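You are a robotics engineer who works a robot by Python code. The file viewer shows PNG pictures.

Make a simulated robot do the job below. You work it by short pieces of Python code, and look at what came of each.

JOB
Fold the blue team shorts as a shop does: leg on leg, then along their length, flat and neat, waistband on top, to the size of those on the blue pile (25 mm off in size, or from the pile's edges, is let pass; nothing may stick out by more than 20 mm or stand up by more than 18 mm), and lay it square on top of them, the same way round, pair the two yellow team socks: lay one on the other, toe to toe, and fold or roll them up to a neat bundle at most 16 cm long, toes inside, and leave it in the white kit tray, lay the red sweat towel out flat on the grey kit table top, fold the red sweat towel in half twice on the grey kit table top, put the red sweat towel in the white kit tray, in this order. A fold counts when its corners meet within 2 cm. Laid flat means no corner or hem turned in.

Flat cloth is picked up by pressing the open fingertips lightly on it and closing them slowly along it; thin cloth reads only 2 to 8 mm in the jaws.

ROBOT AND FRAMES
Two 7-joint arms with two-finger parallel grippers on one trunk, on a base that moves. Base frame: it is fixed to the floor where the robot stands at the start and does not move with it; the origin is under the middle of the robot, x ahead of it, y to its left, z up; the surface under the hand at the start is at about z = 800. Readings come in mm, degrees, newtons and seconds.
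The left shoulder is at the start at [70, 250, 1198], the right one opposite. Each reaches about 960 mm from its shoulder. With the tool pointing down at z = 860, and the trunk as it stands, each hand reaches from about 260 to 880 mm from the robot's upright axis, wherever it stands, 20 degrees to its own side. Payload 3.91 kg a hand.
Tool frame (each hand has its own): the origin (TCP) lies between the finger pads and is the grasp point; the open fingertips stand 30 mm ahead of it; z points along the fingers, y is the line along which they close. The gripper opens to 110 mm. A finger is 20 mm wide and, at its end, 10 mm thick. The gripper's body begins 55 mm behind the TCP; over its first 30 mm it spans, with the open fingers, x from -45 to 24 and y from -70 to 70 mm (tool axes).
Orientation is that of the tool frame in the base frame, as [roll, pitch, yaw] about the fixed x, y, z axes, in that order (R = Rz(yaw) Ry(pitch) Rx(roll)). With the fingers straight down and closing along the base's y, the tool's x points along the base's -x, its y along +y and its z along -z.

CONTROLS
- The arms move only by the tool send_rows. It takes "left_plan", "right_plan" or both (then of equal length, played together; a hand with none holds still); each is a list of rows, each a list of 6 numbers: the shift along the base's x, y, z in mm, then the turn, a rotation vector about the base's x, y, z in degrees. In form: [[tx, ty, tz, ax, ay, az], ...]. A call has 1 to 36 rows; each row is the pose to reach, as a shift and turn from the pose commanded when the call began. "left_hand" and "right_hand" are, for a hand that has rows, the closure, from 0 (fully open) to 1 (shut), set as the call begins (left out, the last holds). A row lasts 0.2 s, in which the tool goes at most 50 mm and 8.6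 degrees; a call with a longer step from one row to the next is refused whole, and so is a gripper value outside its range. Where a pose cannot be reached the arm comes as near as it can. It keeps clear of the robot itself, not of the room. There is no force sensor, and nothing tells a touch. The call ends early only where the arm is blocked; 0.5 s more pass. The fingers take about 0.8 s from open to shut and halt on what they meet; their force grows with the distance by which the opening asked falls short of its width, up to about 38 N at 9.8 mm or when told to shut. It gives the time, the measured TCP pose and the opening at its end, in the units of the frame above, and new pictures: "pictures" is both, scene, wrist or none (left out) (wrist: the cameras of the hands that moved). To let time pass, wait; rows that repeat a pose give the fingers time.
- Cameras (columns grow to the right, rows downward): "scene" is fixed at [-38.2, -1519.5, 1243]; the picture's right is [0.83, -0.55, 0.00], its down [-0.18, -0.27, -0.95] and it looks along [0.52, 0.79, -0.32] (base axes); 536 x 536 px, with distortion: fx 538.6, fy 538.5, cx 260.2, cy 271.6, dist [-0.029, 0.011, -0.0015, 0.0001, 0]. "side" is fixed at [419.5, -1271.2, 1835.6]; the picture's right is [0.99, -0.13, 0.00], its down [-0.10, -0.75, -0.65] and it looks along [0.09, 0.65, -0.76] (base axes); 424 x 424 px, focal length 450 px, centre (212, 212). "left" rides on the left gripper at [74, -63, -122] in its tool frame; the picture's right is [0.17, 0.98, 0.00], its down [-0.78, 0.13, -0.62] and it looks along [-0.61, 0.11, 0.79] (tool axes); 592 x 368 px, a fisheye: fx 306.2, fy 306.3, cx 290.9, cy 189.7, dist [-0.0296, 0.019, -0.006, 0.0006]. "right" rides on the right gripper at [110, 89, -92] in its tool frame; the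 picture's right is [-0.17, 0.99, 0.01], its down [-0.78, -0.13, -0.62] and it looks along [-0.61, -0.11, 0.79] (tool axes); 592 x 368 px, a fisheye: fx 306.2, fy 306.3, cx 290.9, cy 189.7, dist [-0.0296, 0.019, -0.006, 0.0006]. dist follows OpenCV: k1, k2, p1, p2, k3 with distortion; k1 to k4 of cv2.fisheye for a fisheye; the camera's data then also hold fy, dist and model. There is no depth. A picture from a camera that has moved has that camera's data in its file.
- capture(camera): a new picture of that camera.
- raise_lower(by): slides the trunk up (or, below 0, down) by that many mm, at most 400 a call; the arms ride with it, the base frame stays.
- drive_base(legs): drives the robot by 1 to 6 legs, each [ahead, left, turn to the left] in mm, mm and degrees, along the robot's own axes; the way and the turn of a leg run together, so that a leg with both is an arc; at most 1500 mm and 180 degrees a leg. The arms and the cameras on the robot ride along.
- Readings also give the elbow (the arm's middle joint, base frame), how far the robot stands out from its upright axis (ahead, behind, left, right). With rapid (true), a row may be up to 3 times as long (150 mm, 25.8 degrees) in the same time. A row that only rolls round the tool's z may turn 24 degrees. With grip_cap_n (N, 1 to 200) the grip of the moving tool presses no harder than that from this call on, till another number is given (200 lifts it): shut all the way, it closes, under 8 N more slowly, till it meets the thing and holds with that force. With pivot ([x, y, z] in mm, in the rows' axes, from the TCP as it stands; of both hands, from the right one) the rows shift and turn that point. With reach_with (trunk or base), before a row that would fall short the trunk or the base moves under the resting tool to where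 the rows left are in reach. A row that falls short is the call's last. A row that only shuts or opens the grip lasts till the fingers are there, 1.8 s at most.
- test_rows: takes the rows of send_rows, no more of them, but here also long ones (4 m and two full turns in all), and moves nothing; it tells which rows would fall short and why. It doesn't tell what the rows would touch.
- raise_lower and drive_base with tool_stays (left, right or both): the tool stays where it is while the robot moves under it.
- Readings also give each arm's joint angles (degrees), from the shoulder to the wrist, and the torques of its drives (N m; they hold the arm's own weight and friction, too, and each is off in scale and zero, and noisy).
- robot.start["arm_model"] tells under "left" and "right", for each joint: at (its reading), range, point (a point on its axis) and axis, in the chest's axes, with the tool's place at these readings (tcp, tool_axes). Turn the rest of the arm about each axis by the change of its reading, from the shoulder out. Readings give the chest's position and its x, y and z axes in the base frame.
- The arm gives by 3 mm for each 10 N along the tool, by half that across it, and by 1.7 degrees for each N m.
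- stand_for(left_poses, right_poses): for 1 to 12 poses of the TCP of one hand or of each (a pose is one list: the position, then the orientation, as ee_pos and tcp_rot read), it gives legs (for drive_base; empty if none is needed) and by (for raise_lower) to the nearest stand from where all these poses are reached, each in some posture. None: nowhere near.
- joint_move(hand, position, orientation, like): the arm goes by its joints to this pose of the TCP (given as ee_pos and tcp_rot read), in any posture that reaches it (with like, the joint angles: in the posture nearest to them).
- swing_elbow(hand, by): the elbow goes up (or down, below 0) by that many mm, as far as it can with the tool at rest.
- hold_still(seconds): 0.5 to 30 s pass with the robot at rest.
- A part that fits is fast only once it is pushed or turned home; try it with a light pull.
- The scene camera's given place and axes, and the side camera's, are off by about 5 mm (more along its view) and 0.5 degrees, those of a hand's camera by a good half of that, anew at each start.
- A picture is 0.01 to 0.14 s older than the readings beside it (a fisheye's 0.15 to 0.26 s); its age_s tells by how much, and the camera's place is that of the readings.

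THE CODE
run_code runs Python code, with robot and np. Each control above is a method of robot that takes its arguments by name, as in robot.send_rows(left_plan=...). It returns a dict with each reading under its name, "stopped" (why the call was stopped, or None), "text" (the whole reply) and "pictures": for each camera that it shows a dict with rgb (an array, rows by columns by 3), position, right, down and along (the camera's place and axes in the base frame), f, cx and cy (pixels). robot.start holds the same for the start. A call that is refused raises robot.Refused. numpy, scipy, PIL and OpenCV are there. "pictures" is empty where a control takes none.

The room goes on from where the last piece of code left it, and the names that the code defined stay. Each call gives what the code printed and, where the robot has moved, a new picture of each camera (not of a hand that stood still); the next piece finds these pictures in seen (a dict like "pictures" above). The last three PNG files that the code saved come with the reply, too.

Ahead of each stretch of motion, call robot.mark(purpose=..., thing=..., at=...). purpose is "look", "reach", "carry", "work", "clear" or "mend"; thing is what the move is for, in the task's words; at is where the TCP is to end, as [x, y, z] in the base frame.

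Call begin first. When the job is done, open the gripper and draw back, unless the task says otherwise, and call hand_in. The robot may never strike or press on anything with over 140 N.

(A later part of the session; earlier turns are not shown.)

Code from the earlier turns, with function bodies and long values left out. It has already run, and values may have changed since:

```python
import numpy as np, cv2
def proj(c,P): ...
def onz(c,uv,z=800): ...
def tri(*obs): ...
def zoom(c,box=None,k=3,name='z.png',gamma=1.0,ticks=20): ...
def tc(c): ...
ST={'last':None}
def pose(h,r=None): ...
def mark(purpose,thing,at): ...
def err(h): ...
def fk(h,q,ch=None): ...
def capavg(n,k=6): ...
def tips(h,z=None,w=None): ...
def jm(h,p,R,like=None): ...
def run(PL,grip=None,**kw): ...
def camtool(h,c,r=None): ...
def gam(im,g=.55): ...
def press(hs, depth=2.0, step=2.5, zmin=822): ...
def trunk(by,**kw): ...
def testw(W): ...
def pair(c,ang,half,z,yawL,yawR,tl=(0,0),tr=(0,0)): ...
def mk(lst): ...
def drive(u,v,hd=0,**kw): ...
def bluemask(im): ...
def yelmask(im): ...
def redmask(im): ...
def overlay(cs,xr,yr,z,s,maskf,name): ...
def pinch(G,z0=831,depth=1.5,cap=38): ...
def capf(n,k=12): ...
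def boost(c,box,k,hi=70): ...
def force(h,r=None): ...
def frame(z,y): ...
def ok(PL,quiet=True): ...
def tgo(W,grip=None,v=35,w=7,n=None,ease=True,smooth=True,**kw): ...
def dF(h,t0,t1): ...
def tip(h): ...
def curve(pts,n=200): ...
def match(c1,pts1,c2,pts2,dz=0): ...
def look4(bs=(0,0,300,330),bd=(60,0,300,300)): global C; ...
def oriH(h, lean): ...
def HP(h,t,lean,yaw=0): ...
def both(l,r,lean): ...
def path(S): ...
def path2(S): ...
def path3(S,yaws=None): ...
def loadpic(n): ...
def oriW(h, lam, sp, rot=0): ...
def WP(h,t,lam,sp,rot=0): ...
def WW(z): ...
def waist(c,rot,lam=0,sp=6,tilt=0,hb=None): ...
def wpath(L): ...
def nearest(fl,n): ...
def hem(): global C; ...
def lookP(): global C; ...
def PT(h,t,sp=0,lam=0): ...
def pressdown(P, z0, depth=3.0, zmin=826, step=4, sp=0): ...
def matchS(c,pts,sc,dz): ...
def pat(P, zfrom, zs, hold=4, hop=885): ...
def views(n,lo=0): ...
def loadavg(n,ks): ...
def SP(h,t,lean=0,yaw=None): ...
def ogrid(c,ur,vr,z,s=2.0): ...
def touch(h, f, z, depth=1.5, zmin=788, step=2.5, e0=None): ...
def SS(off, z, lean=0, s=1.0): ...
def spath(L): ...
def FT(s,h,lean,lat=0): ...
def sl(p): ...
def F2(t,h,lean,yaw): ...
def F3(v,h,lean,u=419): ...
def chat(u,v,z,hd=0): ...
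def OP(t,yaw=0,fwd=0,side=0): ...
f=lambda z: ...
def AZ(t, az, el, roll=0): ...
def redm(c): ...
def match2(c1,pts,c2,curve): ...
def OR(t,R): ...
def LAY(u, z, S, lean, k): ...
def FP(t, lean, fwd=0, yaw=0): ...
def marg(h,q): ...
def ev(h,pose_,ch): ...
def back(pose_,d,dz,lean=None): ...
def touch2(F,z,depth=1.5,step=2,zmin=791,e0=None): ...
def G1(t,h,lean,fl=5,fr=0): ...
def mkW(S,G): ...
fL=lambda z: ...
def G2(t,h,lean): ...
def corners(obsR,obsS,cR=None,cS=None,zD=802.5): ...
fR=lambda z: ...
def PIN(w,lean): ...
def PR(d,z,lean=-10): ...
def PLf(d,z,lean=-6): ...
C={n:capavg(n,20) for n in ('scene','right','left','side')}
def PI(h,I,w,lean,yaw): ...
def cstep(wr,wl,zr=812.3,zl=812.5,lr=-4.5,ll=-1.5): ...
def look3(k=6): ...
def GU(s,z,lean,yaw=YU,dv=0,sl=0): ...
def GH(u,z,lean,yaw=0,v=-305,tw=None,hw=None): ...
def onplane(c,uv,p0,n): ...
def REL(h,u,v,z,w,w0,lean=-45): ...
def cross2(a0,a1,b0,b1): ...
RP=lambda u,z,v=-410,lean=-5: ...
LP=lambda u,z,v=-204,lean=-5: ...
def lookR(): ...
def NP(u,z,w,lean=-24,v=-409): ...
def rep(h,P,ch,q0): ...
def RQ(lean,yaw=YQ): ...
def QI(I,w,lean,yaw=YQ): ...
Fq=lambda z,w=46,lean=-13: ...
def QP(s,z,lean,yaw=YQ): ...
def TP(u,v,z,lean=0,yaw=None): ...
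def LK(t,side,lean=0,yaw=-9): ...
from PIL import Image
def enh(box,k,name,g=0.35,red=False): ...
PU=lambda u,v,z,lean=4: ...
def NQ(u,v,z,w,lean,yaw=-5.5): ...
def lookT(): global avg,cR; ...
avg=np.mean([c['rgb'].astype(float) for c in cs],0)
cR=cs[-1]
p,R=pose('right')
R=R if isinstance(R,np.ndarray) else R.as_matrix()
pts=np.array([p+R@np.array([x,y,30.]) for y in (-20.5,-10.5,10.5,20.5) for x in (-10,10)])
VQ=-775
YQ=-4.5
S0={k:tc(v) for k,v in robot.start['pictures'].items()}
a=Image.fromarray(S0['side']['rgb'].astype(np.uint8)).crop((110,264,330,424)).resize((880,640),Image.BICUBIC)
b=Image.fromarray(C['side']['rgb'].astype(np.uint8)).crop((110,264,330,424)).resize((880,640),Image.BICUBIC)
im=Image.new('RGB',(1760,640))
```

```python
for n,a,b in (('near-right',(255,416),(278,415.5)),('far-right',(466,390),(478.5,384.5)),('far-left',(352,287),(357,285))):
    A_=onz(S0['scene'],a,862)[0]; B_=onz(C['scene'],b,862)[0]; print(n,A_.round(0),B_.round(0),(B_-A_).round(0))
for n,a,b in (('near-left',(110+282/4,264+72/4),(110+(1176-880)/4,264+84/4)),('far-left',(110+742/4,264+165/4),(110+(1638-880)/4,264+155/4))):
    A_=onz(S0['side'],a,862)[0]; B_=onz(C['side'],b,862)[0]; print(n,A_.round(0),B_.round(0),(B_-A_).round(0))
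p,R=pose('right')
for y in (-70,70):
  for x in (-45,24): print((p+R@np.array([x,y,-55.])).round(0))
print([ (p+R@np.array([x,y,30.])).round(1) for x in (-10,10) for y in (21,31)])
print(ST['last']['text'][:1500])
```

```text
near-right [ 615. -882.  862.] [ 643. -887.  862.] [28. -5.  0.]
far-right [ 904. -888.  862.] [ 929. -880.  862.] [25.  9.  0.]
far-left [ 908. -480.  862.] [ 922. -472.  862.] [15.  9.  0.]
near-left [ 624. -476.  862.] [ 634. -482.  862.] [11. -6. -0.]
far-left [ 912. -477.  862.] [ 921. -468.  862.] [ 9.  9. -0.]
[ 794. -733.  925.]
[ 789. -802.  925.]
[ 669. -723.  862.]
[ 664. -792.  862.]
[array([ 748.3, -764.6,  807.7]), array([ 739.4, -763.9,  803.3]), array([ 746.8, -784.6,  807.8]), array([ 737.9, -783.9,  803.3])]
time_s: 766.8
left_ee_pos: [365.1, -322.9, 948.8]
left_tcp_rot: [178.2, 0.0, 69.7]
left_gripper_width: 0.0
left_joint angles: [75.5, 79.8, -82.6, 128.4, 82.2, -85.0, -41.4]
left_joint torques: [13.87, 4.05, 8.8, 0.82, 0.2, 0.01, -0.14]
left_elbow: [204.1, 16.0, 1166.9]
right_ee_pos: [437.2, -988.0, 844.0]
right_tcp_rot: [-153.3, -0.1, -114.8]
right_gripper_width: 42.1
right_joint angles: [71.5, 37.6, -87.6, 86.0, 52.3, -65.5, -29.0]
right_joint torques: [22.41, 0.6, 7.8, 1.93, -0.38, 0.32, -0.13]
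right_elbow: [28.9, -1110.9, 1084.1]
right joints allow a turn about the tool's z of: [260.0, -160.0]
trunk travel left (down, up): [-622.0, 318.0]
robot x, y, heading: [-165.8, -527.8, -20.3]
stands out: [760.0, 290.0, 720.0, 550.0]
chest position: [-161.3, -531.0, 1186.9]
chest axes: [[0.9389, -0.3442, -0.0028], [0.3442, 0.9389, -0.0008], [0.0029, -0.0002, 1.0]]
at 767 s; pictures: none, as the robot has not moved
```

```python
mark('mend','white kit tray',[742,-776,817])
tgo({'right':[NQ(723,VQ,807.0,42,-27,YQ)]},v=6)
lookT(); print(tip('right'),err('right'))
zoom(C['scene'],(190,270,500,470),4,'b.png',0.7,10)
```

```text
cam [ 630. -865.  921.]
[ 741.7 -776.5  816.5] [0.8 1.  0.6]
at 768 s; pictures: scene, right, side, a.png, c.png, b.png
```

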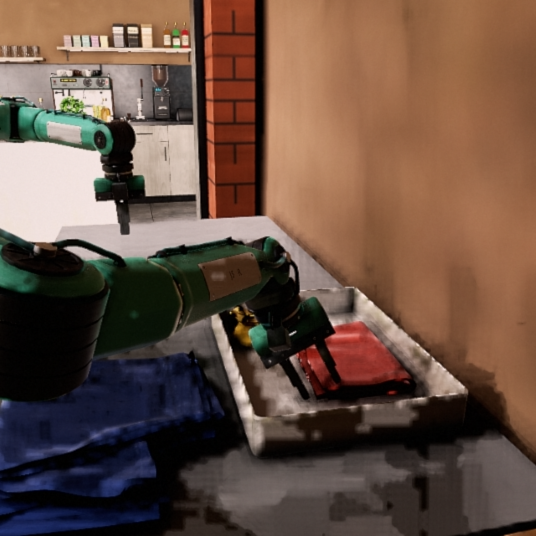

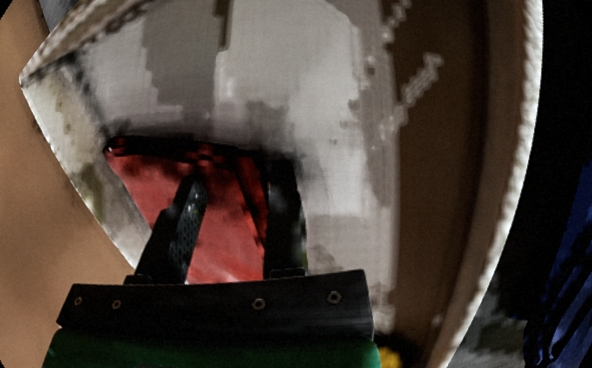

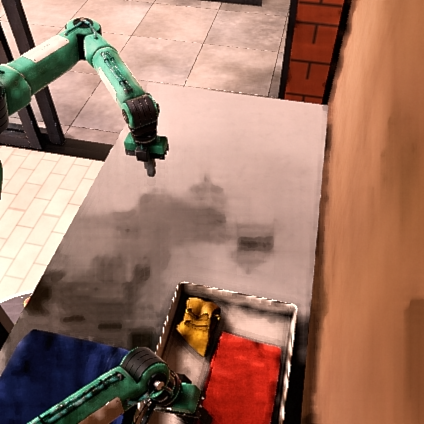

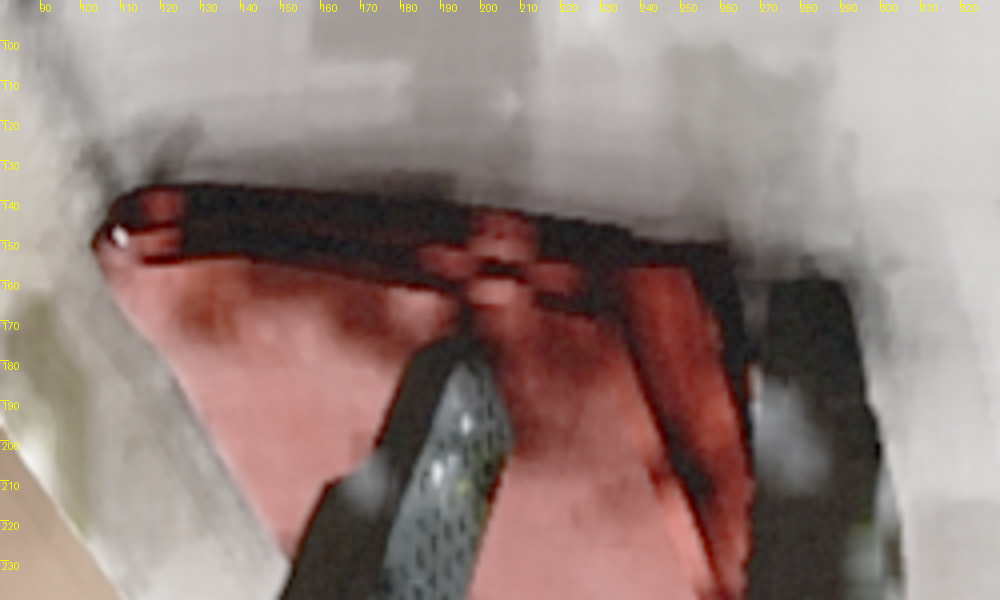

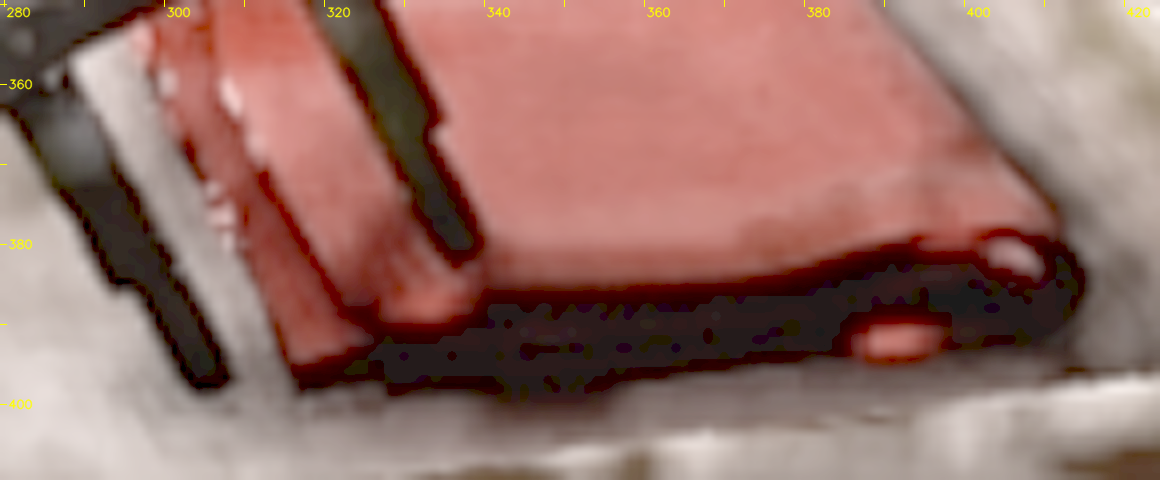

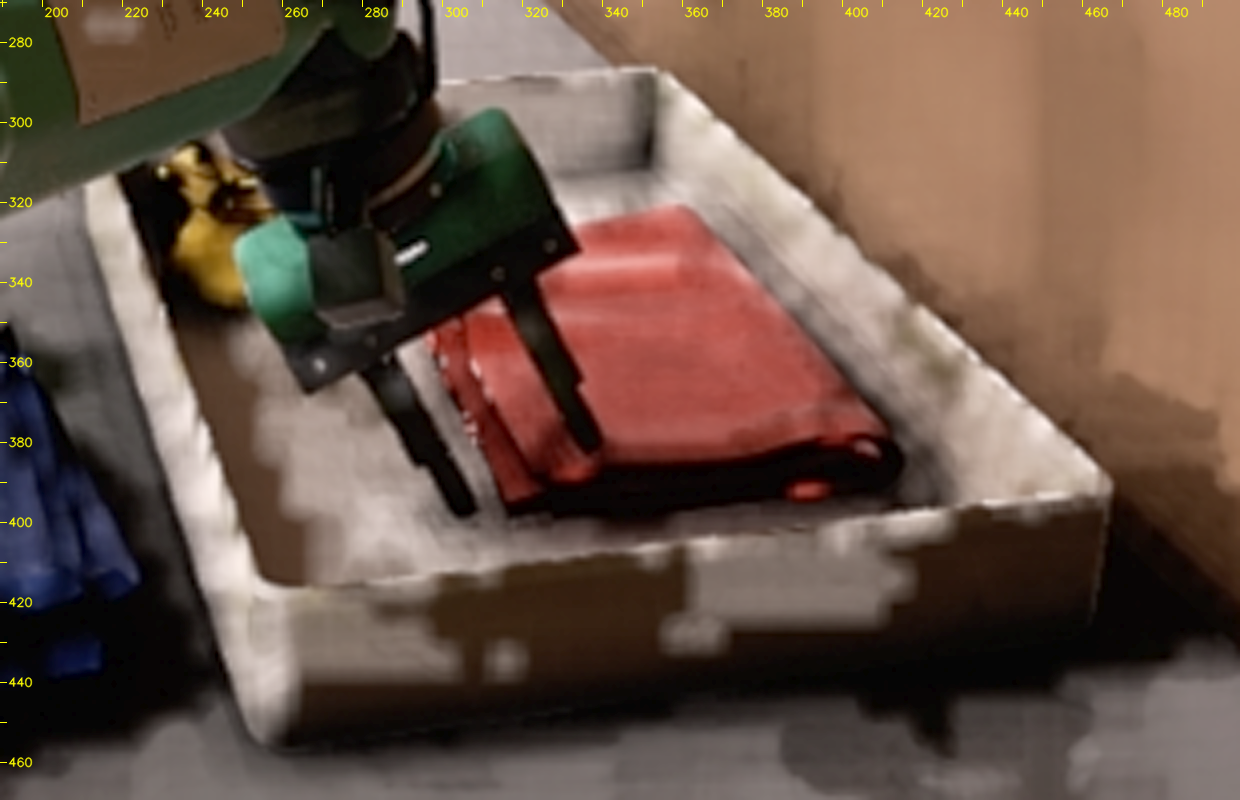

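```python
print('A',onz(cR,(263,150.5),806).round(1),'D',onz(cR,(238,146.5),804).round(1),'C',onz(cR,(233,167),818).round(1))
mark('mend','red sweat towel',[752,-777,812])
tgo({'right':[NQ(723.5,VQ,809.3,42,-27,YQ),NQ(731,VQ,808.2,42,-22,YQ),NQ(732,VQ,806.8,42,-15.5,YQ)]},v=5,w=3)
lookT(); print(tip('right'),err('right'))
zoom(C['scene'],(190,270,500,470),4,'b.png',0.7,10)
```

```text
A [[ 728.2 -790.8  806. ]] D [[ 747.2 -791.8  804. ]] C [[ 742.6 -787.   818. ]]
cam [ 662. -867.  935.]
[ 752.2 -776.6  812.4] [-0.1  0.5  1. ]
at 770 s; pictures: scene, right, side, a.png, c.png, b.png
```

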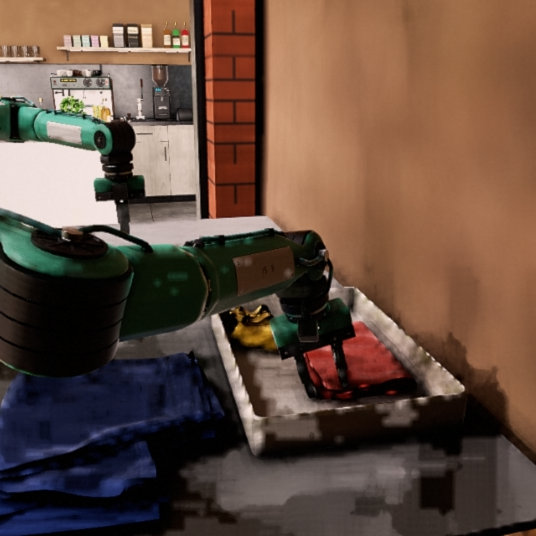

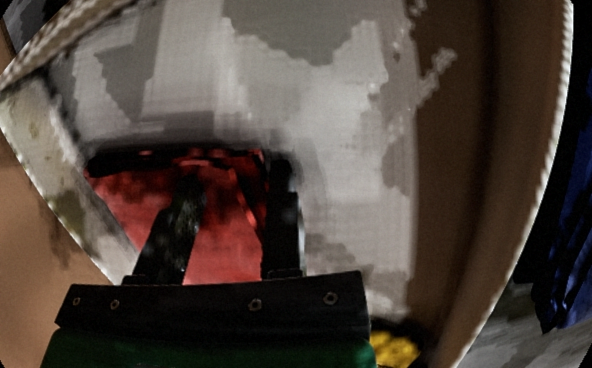

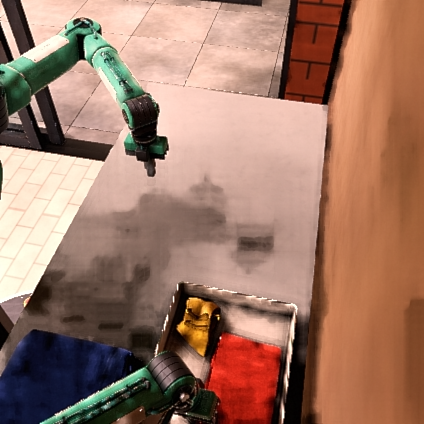

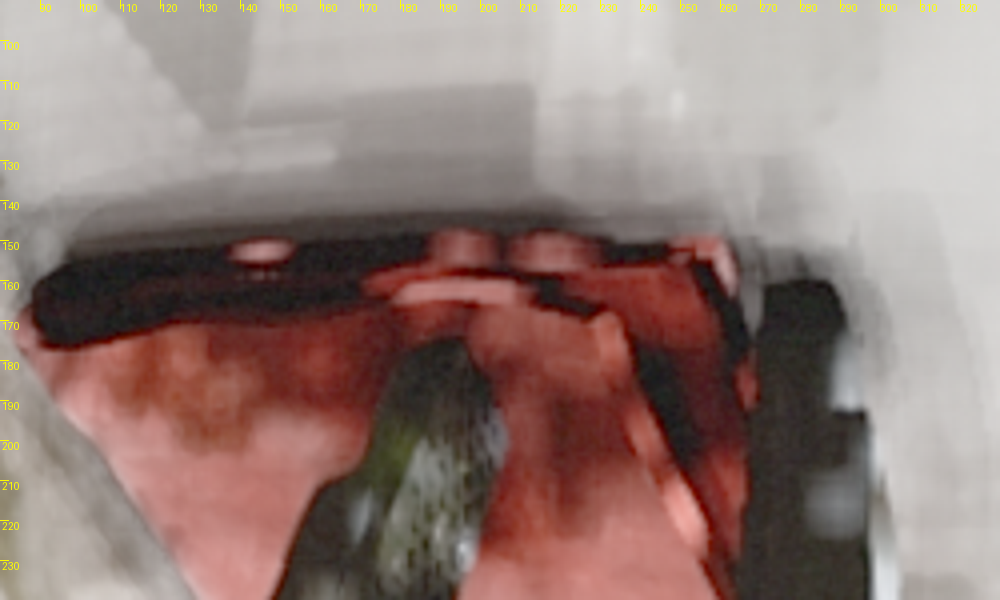

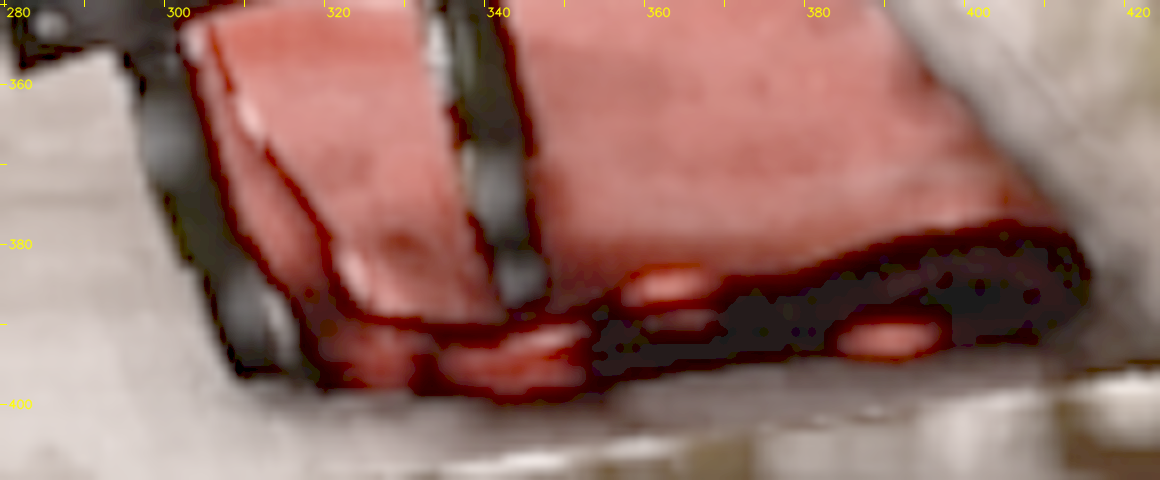

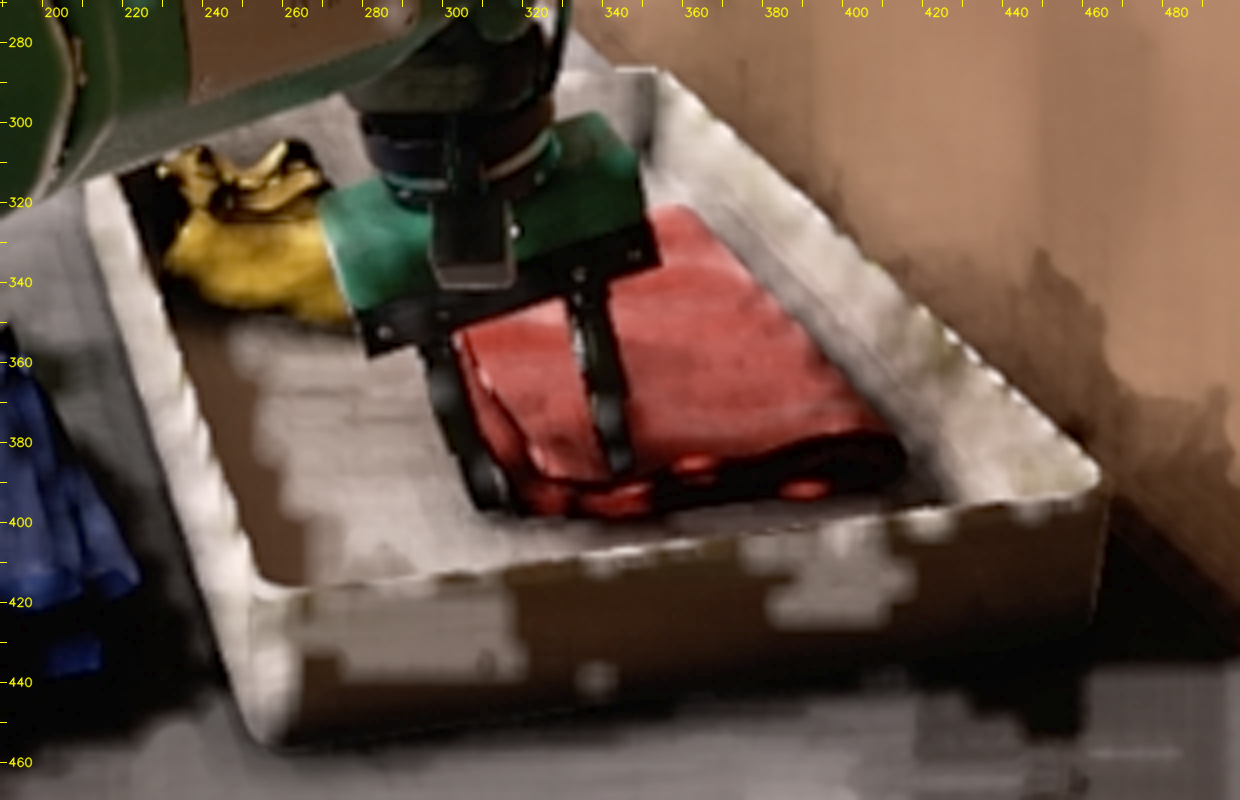

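```python
enh((180,130,290,195),10,'d.png',0.35)
old=(avg.copy(),cR,C['scene'])
tgo({'right':[NQ(739,VQ,806.6,42,-15.5,YQ)]},v=2.5)
lookT(); print(tip('right'),err('right'))
enh((180,130,290,195),10,'b.png',0.35)
```

```text
cam [ 668. -867.  935.]
[ 759.2 -776.6  812.2] [-0.5  0.3  0.6]
at 771 s; pictures: scene, right, side, a.png, c.png, b.png
```

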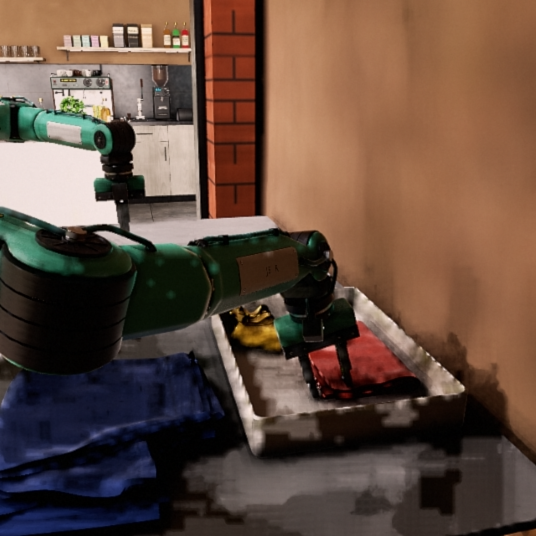

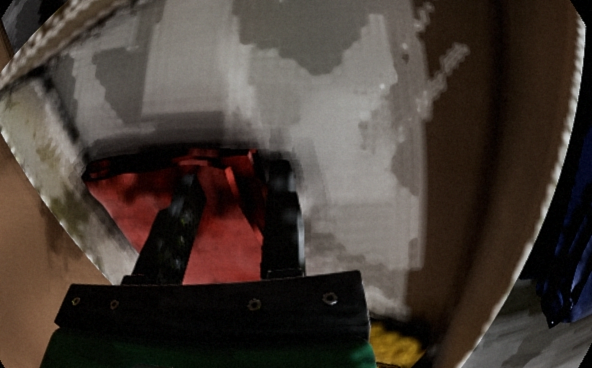

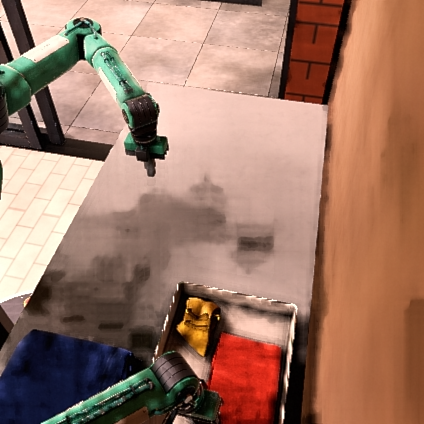

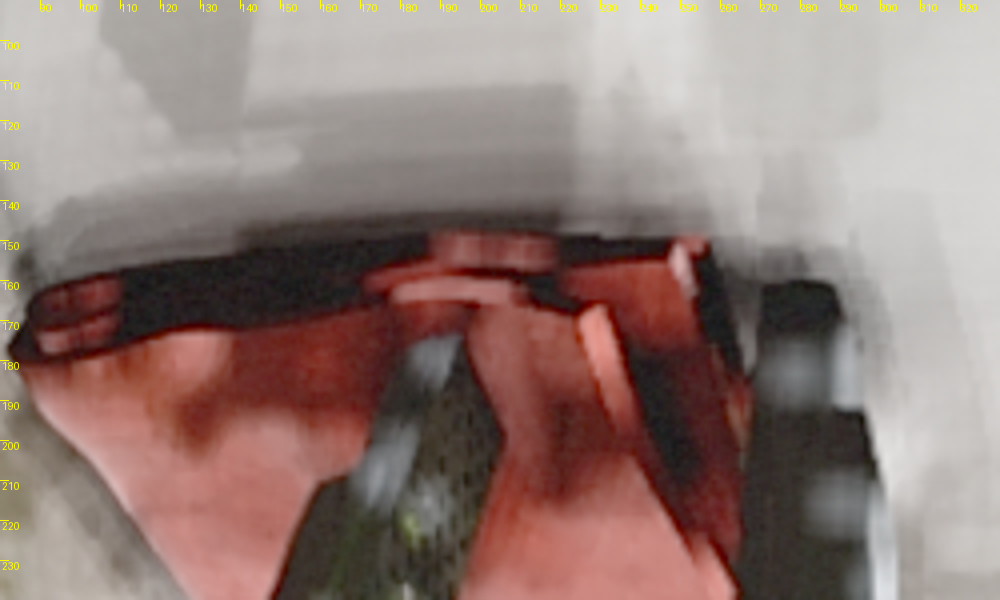

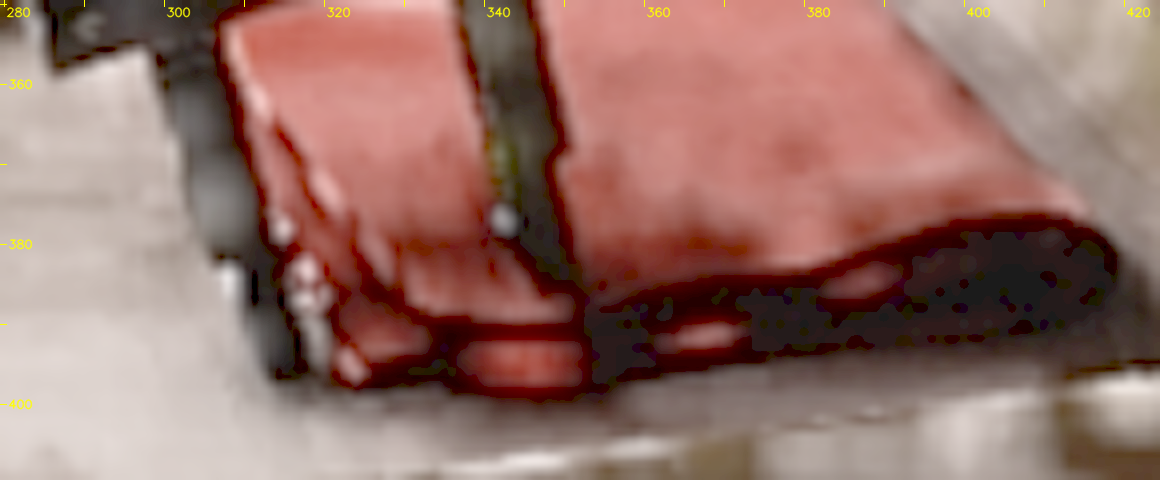

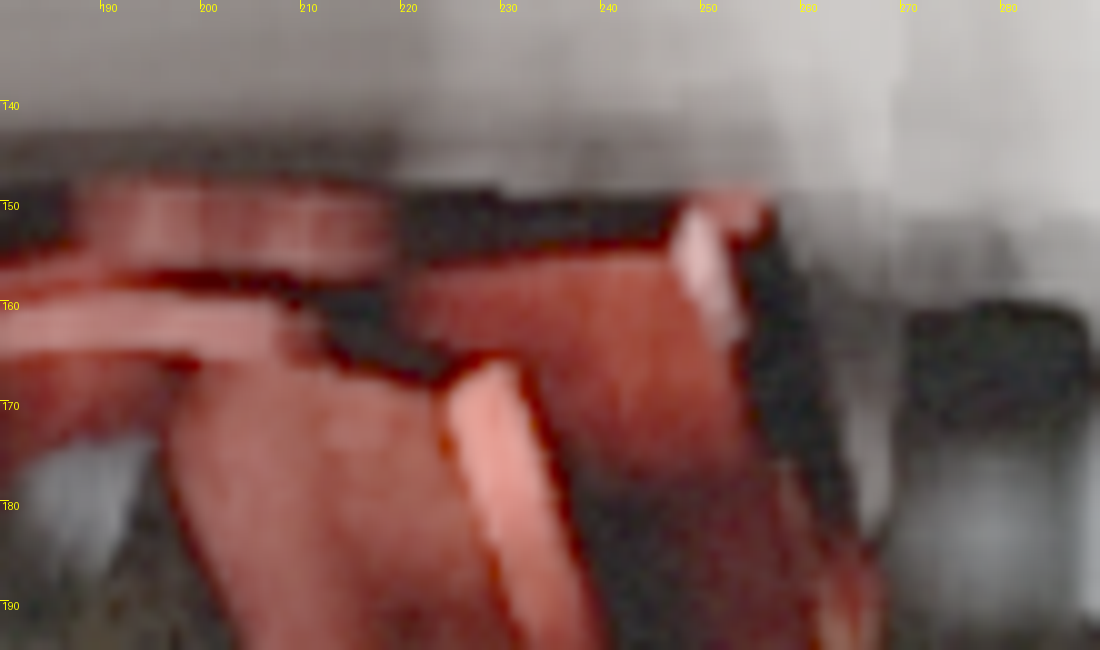

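```python
print('A',onz(cR,(257,149),805.5).round(1),'D',onz(cR,(230,148.5),804).round(1),'C',onz(cR,(231,166),816).round(1),'B',onz(cR,(250,151),808).round(1))
print('crest now',onz(cR,(82.5,177),818).round(1),'before',onz(old[1],(85,170),818).round(1))
from IPython import *  if False else None
```

```text
Traceback (most recent call last):
  File "code306", line 3
    from IPython import *  if False else None
                           ^^
SyntaxError: invalid syntax
at 771 s; pictures: none, as the robot has not moved
```

View /tmp

```text
4.0K	/tmp
```

```python
print('A',onz(cR,(257,149),805.5).round(1),'D',onz(cR,(230,148.5),804).round(1),'C',onz(cR,(231,166),816).round(1),'B',onz(cR,(250,151),808).round(1))
print('crest now',onz(cR,(82.5,177),818).round(1),'before',onz(old[1],(85,170),818).round(1))
Image.open('d.png').save('a.png')
C['side']=capavg('side',16); zoom(C['side'],(170,290,320,424),7,'c.png',0.6,10)
```

```text
A [[ 743.8 -792.8  805.5]] D [[ 761.4 -794.1  804. ]] C [[ 756.7 -789.9  816. ]] B [[ 746.9 -793.4  808. ]]
crest now [[ 908.5 -794.3  818. ]] before [[ 891.  -800.5  818. ]]
at 771 s; pictures: a.png, c.png
```

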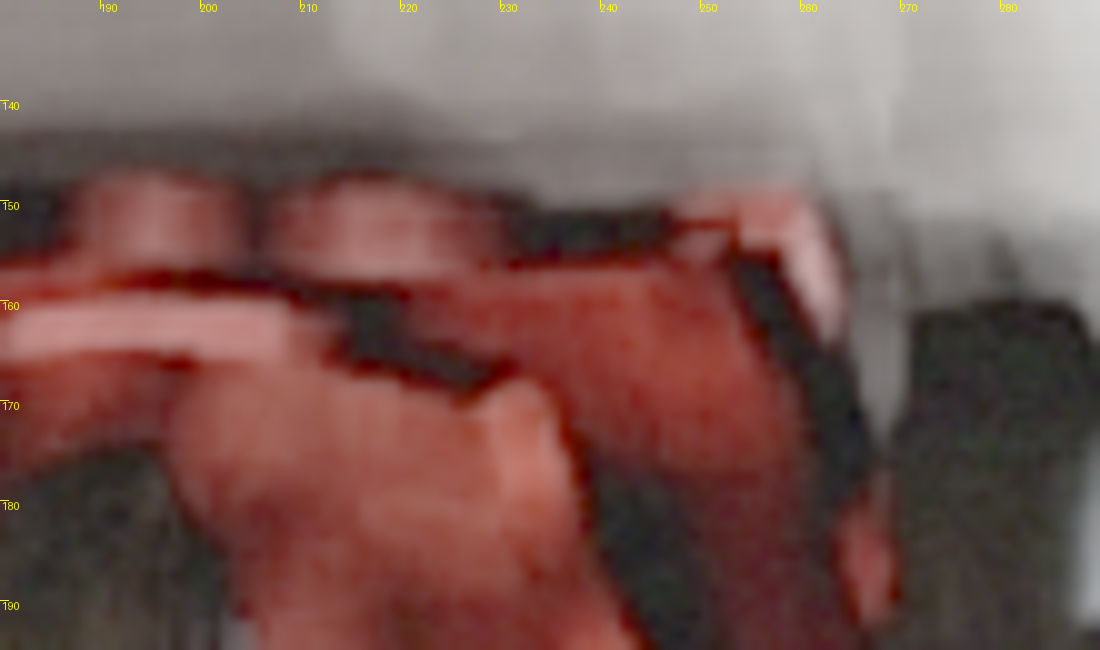

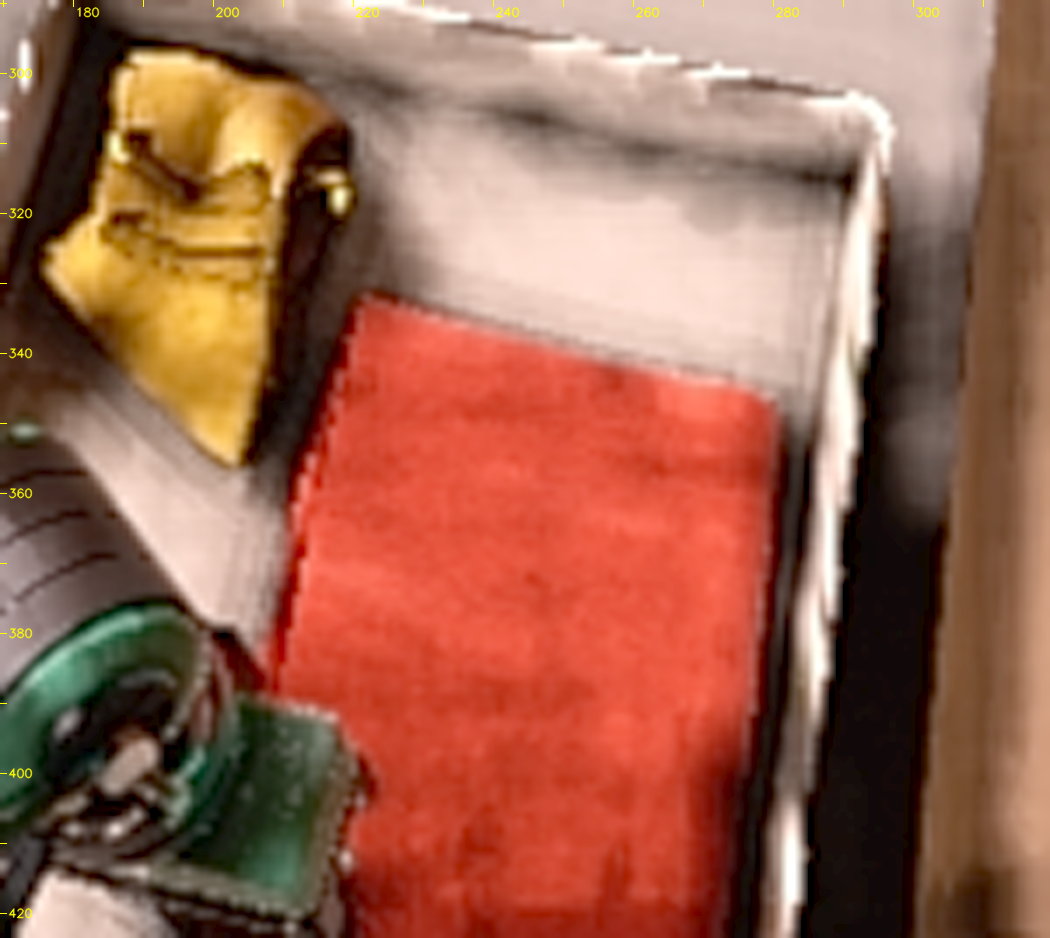

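```python
YQ=-3
mark('mend','red sweat towel',[776,-777,814])
tgo({'right':[NQ(740,VQ,812,42,-17,YQ)]},n=2)
tgo({'right':[NQ(738,VQ,810,56,-16,YQ),NQ(740,VQ,806.6,56,-16,YQ)]},grip={'right':56},n=4)
lookT(); old=(avg.copy(),cR,C['scene']); Image.open('c.png').save('d.png'); print(tip('right'),err('right'))
enh((180,130,300,195),10,'e.png',0.35)
tgo({'right':[NQ(749,VQ,806.5,56,-16,YQ)]},v=2.5)
lookT(); print(tip('right'),err('right'))
enh((180,130,300,195),10,'b.png',0.35)
def vcat(names,out):
    ims=[Image.open(n).convert('RGB') for n in names]; im=Image.new('RGB',(max(i.width for i in ims),sum(i.height for i in ims))); y=0
    for i in ims: im.paste(i,(0,y)); y+=i.height
    im.save(out)
vcat(['d.png','c.png'],'c.png'); vcat(['e.png','b.png'],'b.png'); enh((60,100,330,240),4,'a.png',0.4)
```

```text
cam [ 678. -869.  937.]
[ 766.9 -776.4  814.3] [-0.3  0.6  0.5]
cam [ 686. -868.  936.]
[ 775.9 -776.4  814.2] [-0.8  0.9  0.4]
at 775 s; pictures: scene, right, side, c.png, b.png, a.png
```

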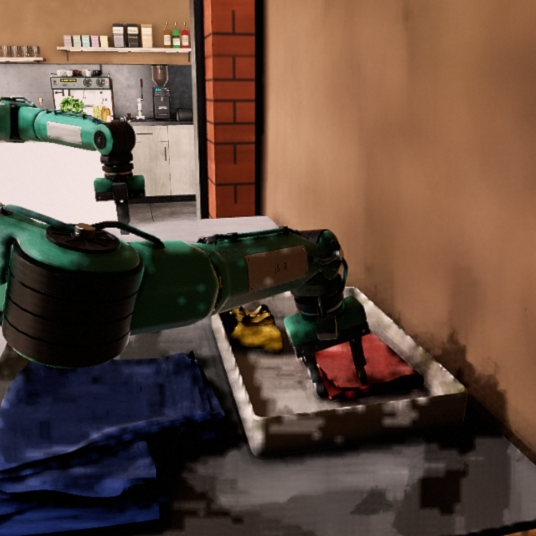

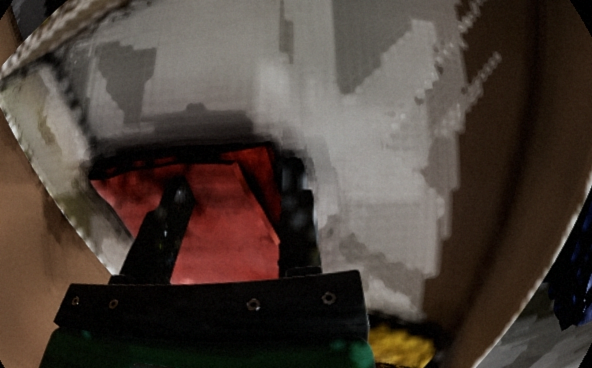

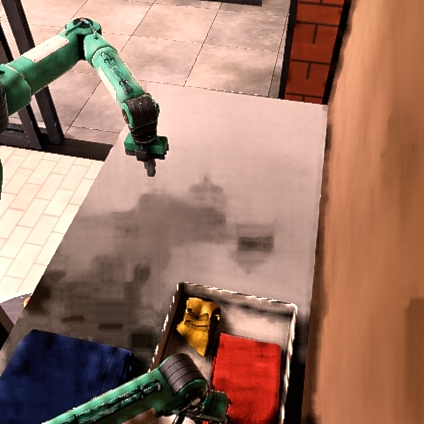

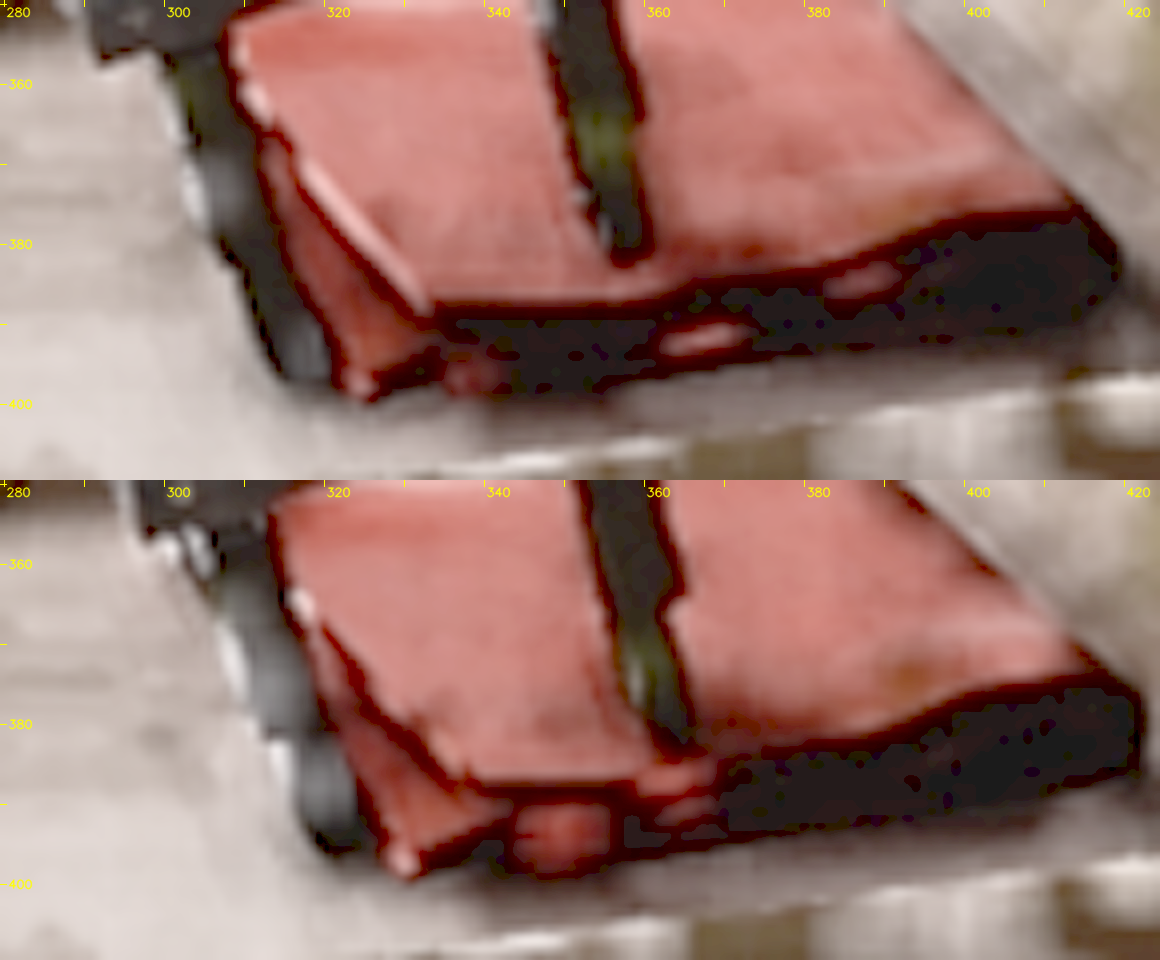

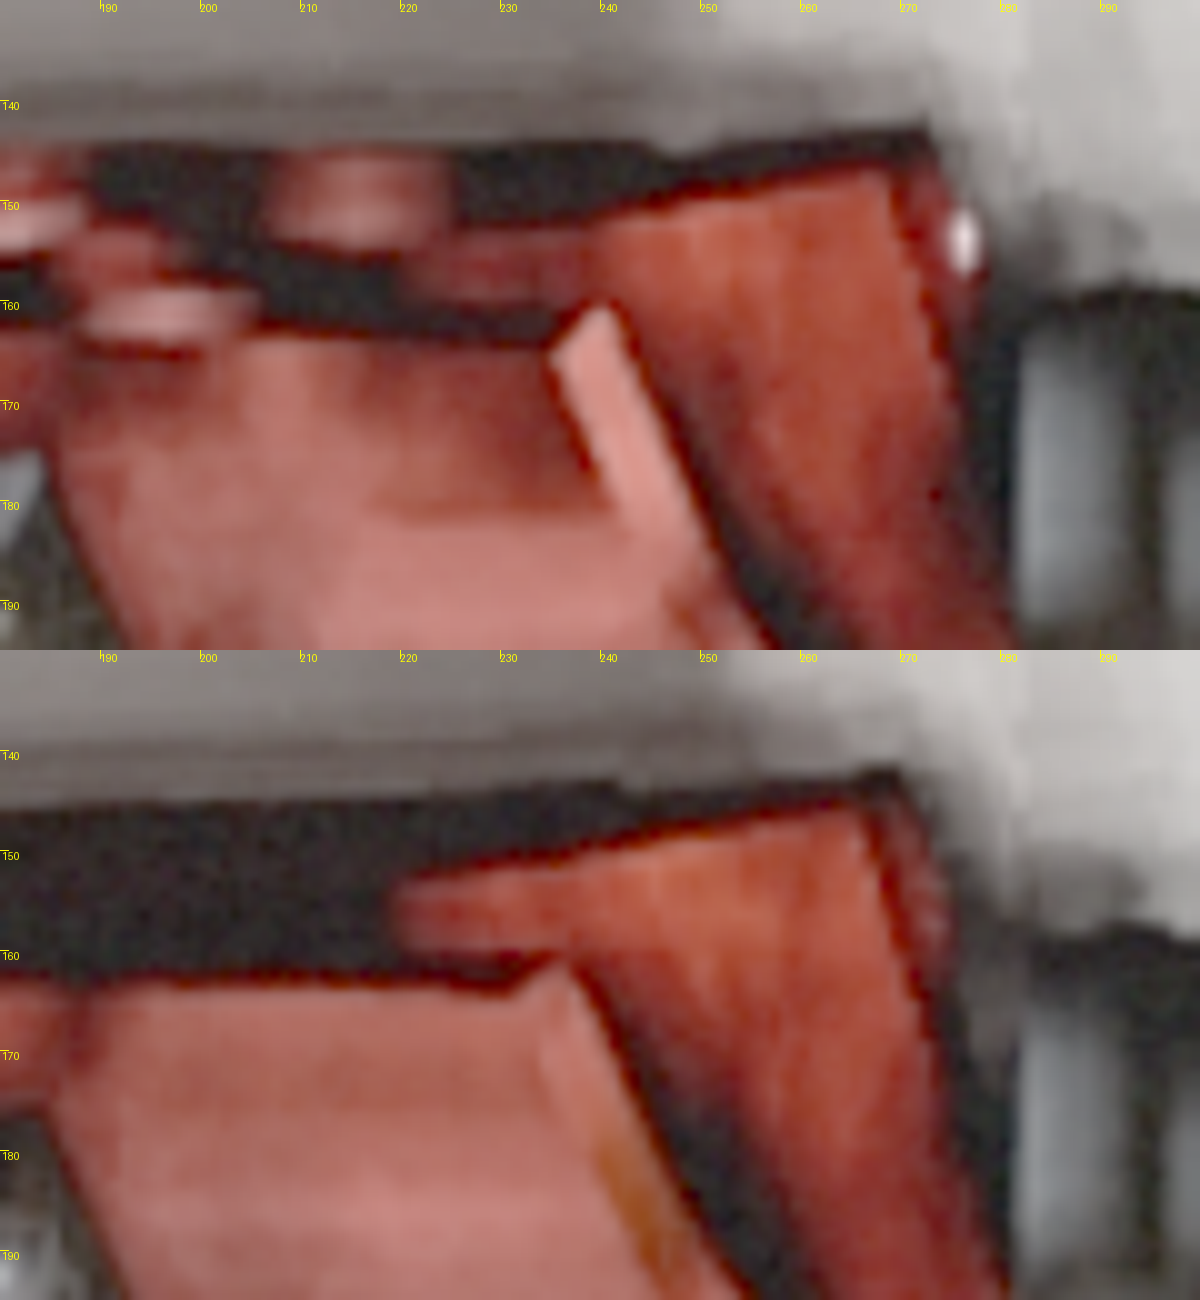

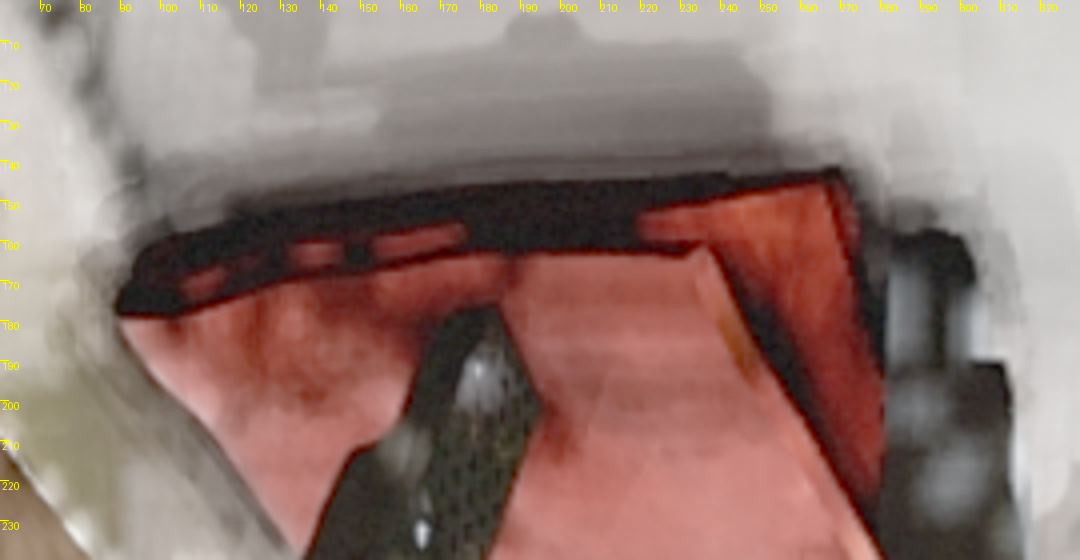

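```python
print('A',onz(cR,(270,141.5),805).round(1),'D',onz(cR,(242,143),804).round(1),'B',onz(cR,(266,145.5),811).round(1))
for z in (815,818,821): print('C',z,onz(cR,(236.5,161),z).round(1),onz(cR,(231,165),z+4).round(1))
print('tri C top', tri([cR,C['scene']],[(231,165),(337.5,386.5)]) if True else None)
print('tri A', tri([cR,C['scene']],[(270,141.5),(330.5,399.3)]))
zoom(C['scene'],(380,355,460,410),14,'c.png',0.4,5)
C['side']=capavg('side',16); zoom(C['side'],(170,290,320,424),7,'b.png',0.6,10)
```

```text
A [[ 752.4 -795.6  805. ]] D [[ 770.1 -795.5  804. ]] B [[ 752.3 -796.7  811. ]]
C 815 [[ 770.3 -790.7  815. ]] [[ 771.8 -790.9  819. ]]
C 818 [[ 768.2 -792.6  818. ]] [[ 769.6 -792.9  822. ]]
C 821 [[ 766.1 -794.5  821. ]] [[ 767.4 -794.8  825. ]]
Traceback (most recent call last):
  File "code309", line 3, in <module>
    print('tri C top', tri([cR,C['scene']],[(231,165),(337.5,386.5)]) if True else None)
                       ~~~^^^^^^^^^^^^^^^^^^^^^^^^^^^^^^^^^^^^^^^^^^^
TypeError: float() argument must be a string or a real number, not 'dict'
at 775 s; pictures: none, as the robot has not moved
```

```python
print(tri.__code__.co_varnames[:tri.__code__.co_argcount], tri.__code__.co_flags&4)
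def tri2(c1,p1,c2,p2):
    from scipy.optimize import least_squares
    f=lambda X: np.r_[proj(c1,X[None])[0]-p1, proj(c2,X[None])[0]-p2]
    r=least_squares(f,onz(c1,p1,812)[0]); return r.x.round(1), r.fun.round(1)
# scene offset from the near finger's heel, seen in both
p,R=pose('right'); 
for nm,loc in (('near heel',[10,38,30.]),('far inner',[10,-28,30.])):
    X=p+R@np.array(loc); print(nm,X.round(1),proj(C['scene'],X[None]).round(1),proj(cR,X[None]).round(1))
zoom(C['scene'],(380,355,460,410),14,'c.png',0.4,5)
zoom(C['scene'],(305,365,385,405),14,'a.png',0.4,5)
C['side']=capavg('side',16); zoom(C['side'],(170,290,320,424),7,'b.png',0.6,10)
```

```text
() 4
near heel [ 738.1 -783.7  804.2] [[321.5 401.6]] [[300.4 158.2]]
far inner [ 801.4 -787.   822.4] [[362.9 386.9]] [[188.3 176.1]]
at 775 s; pictures: c.png, a.png, b.png
```

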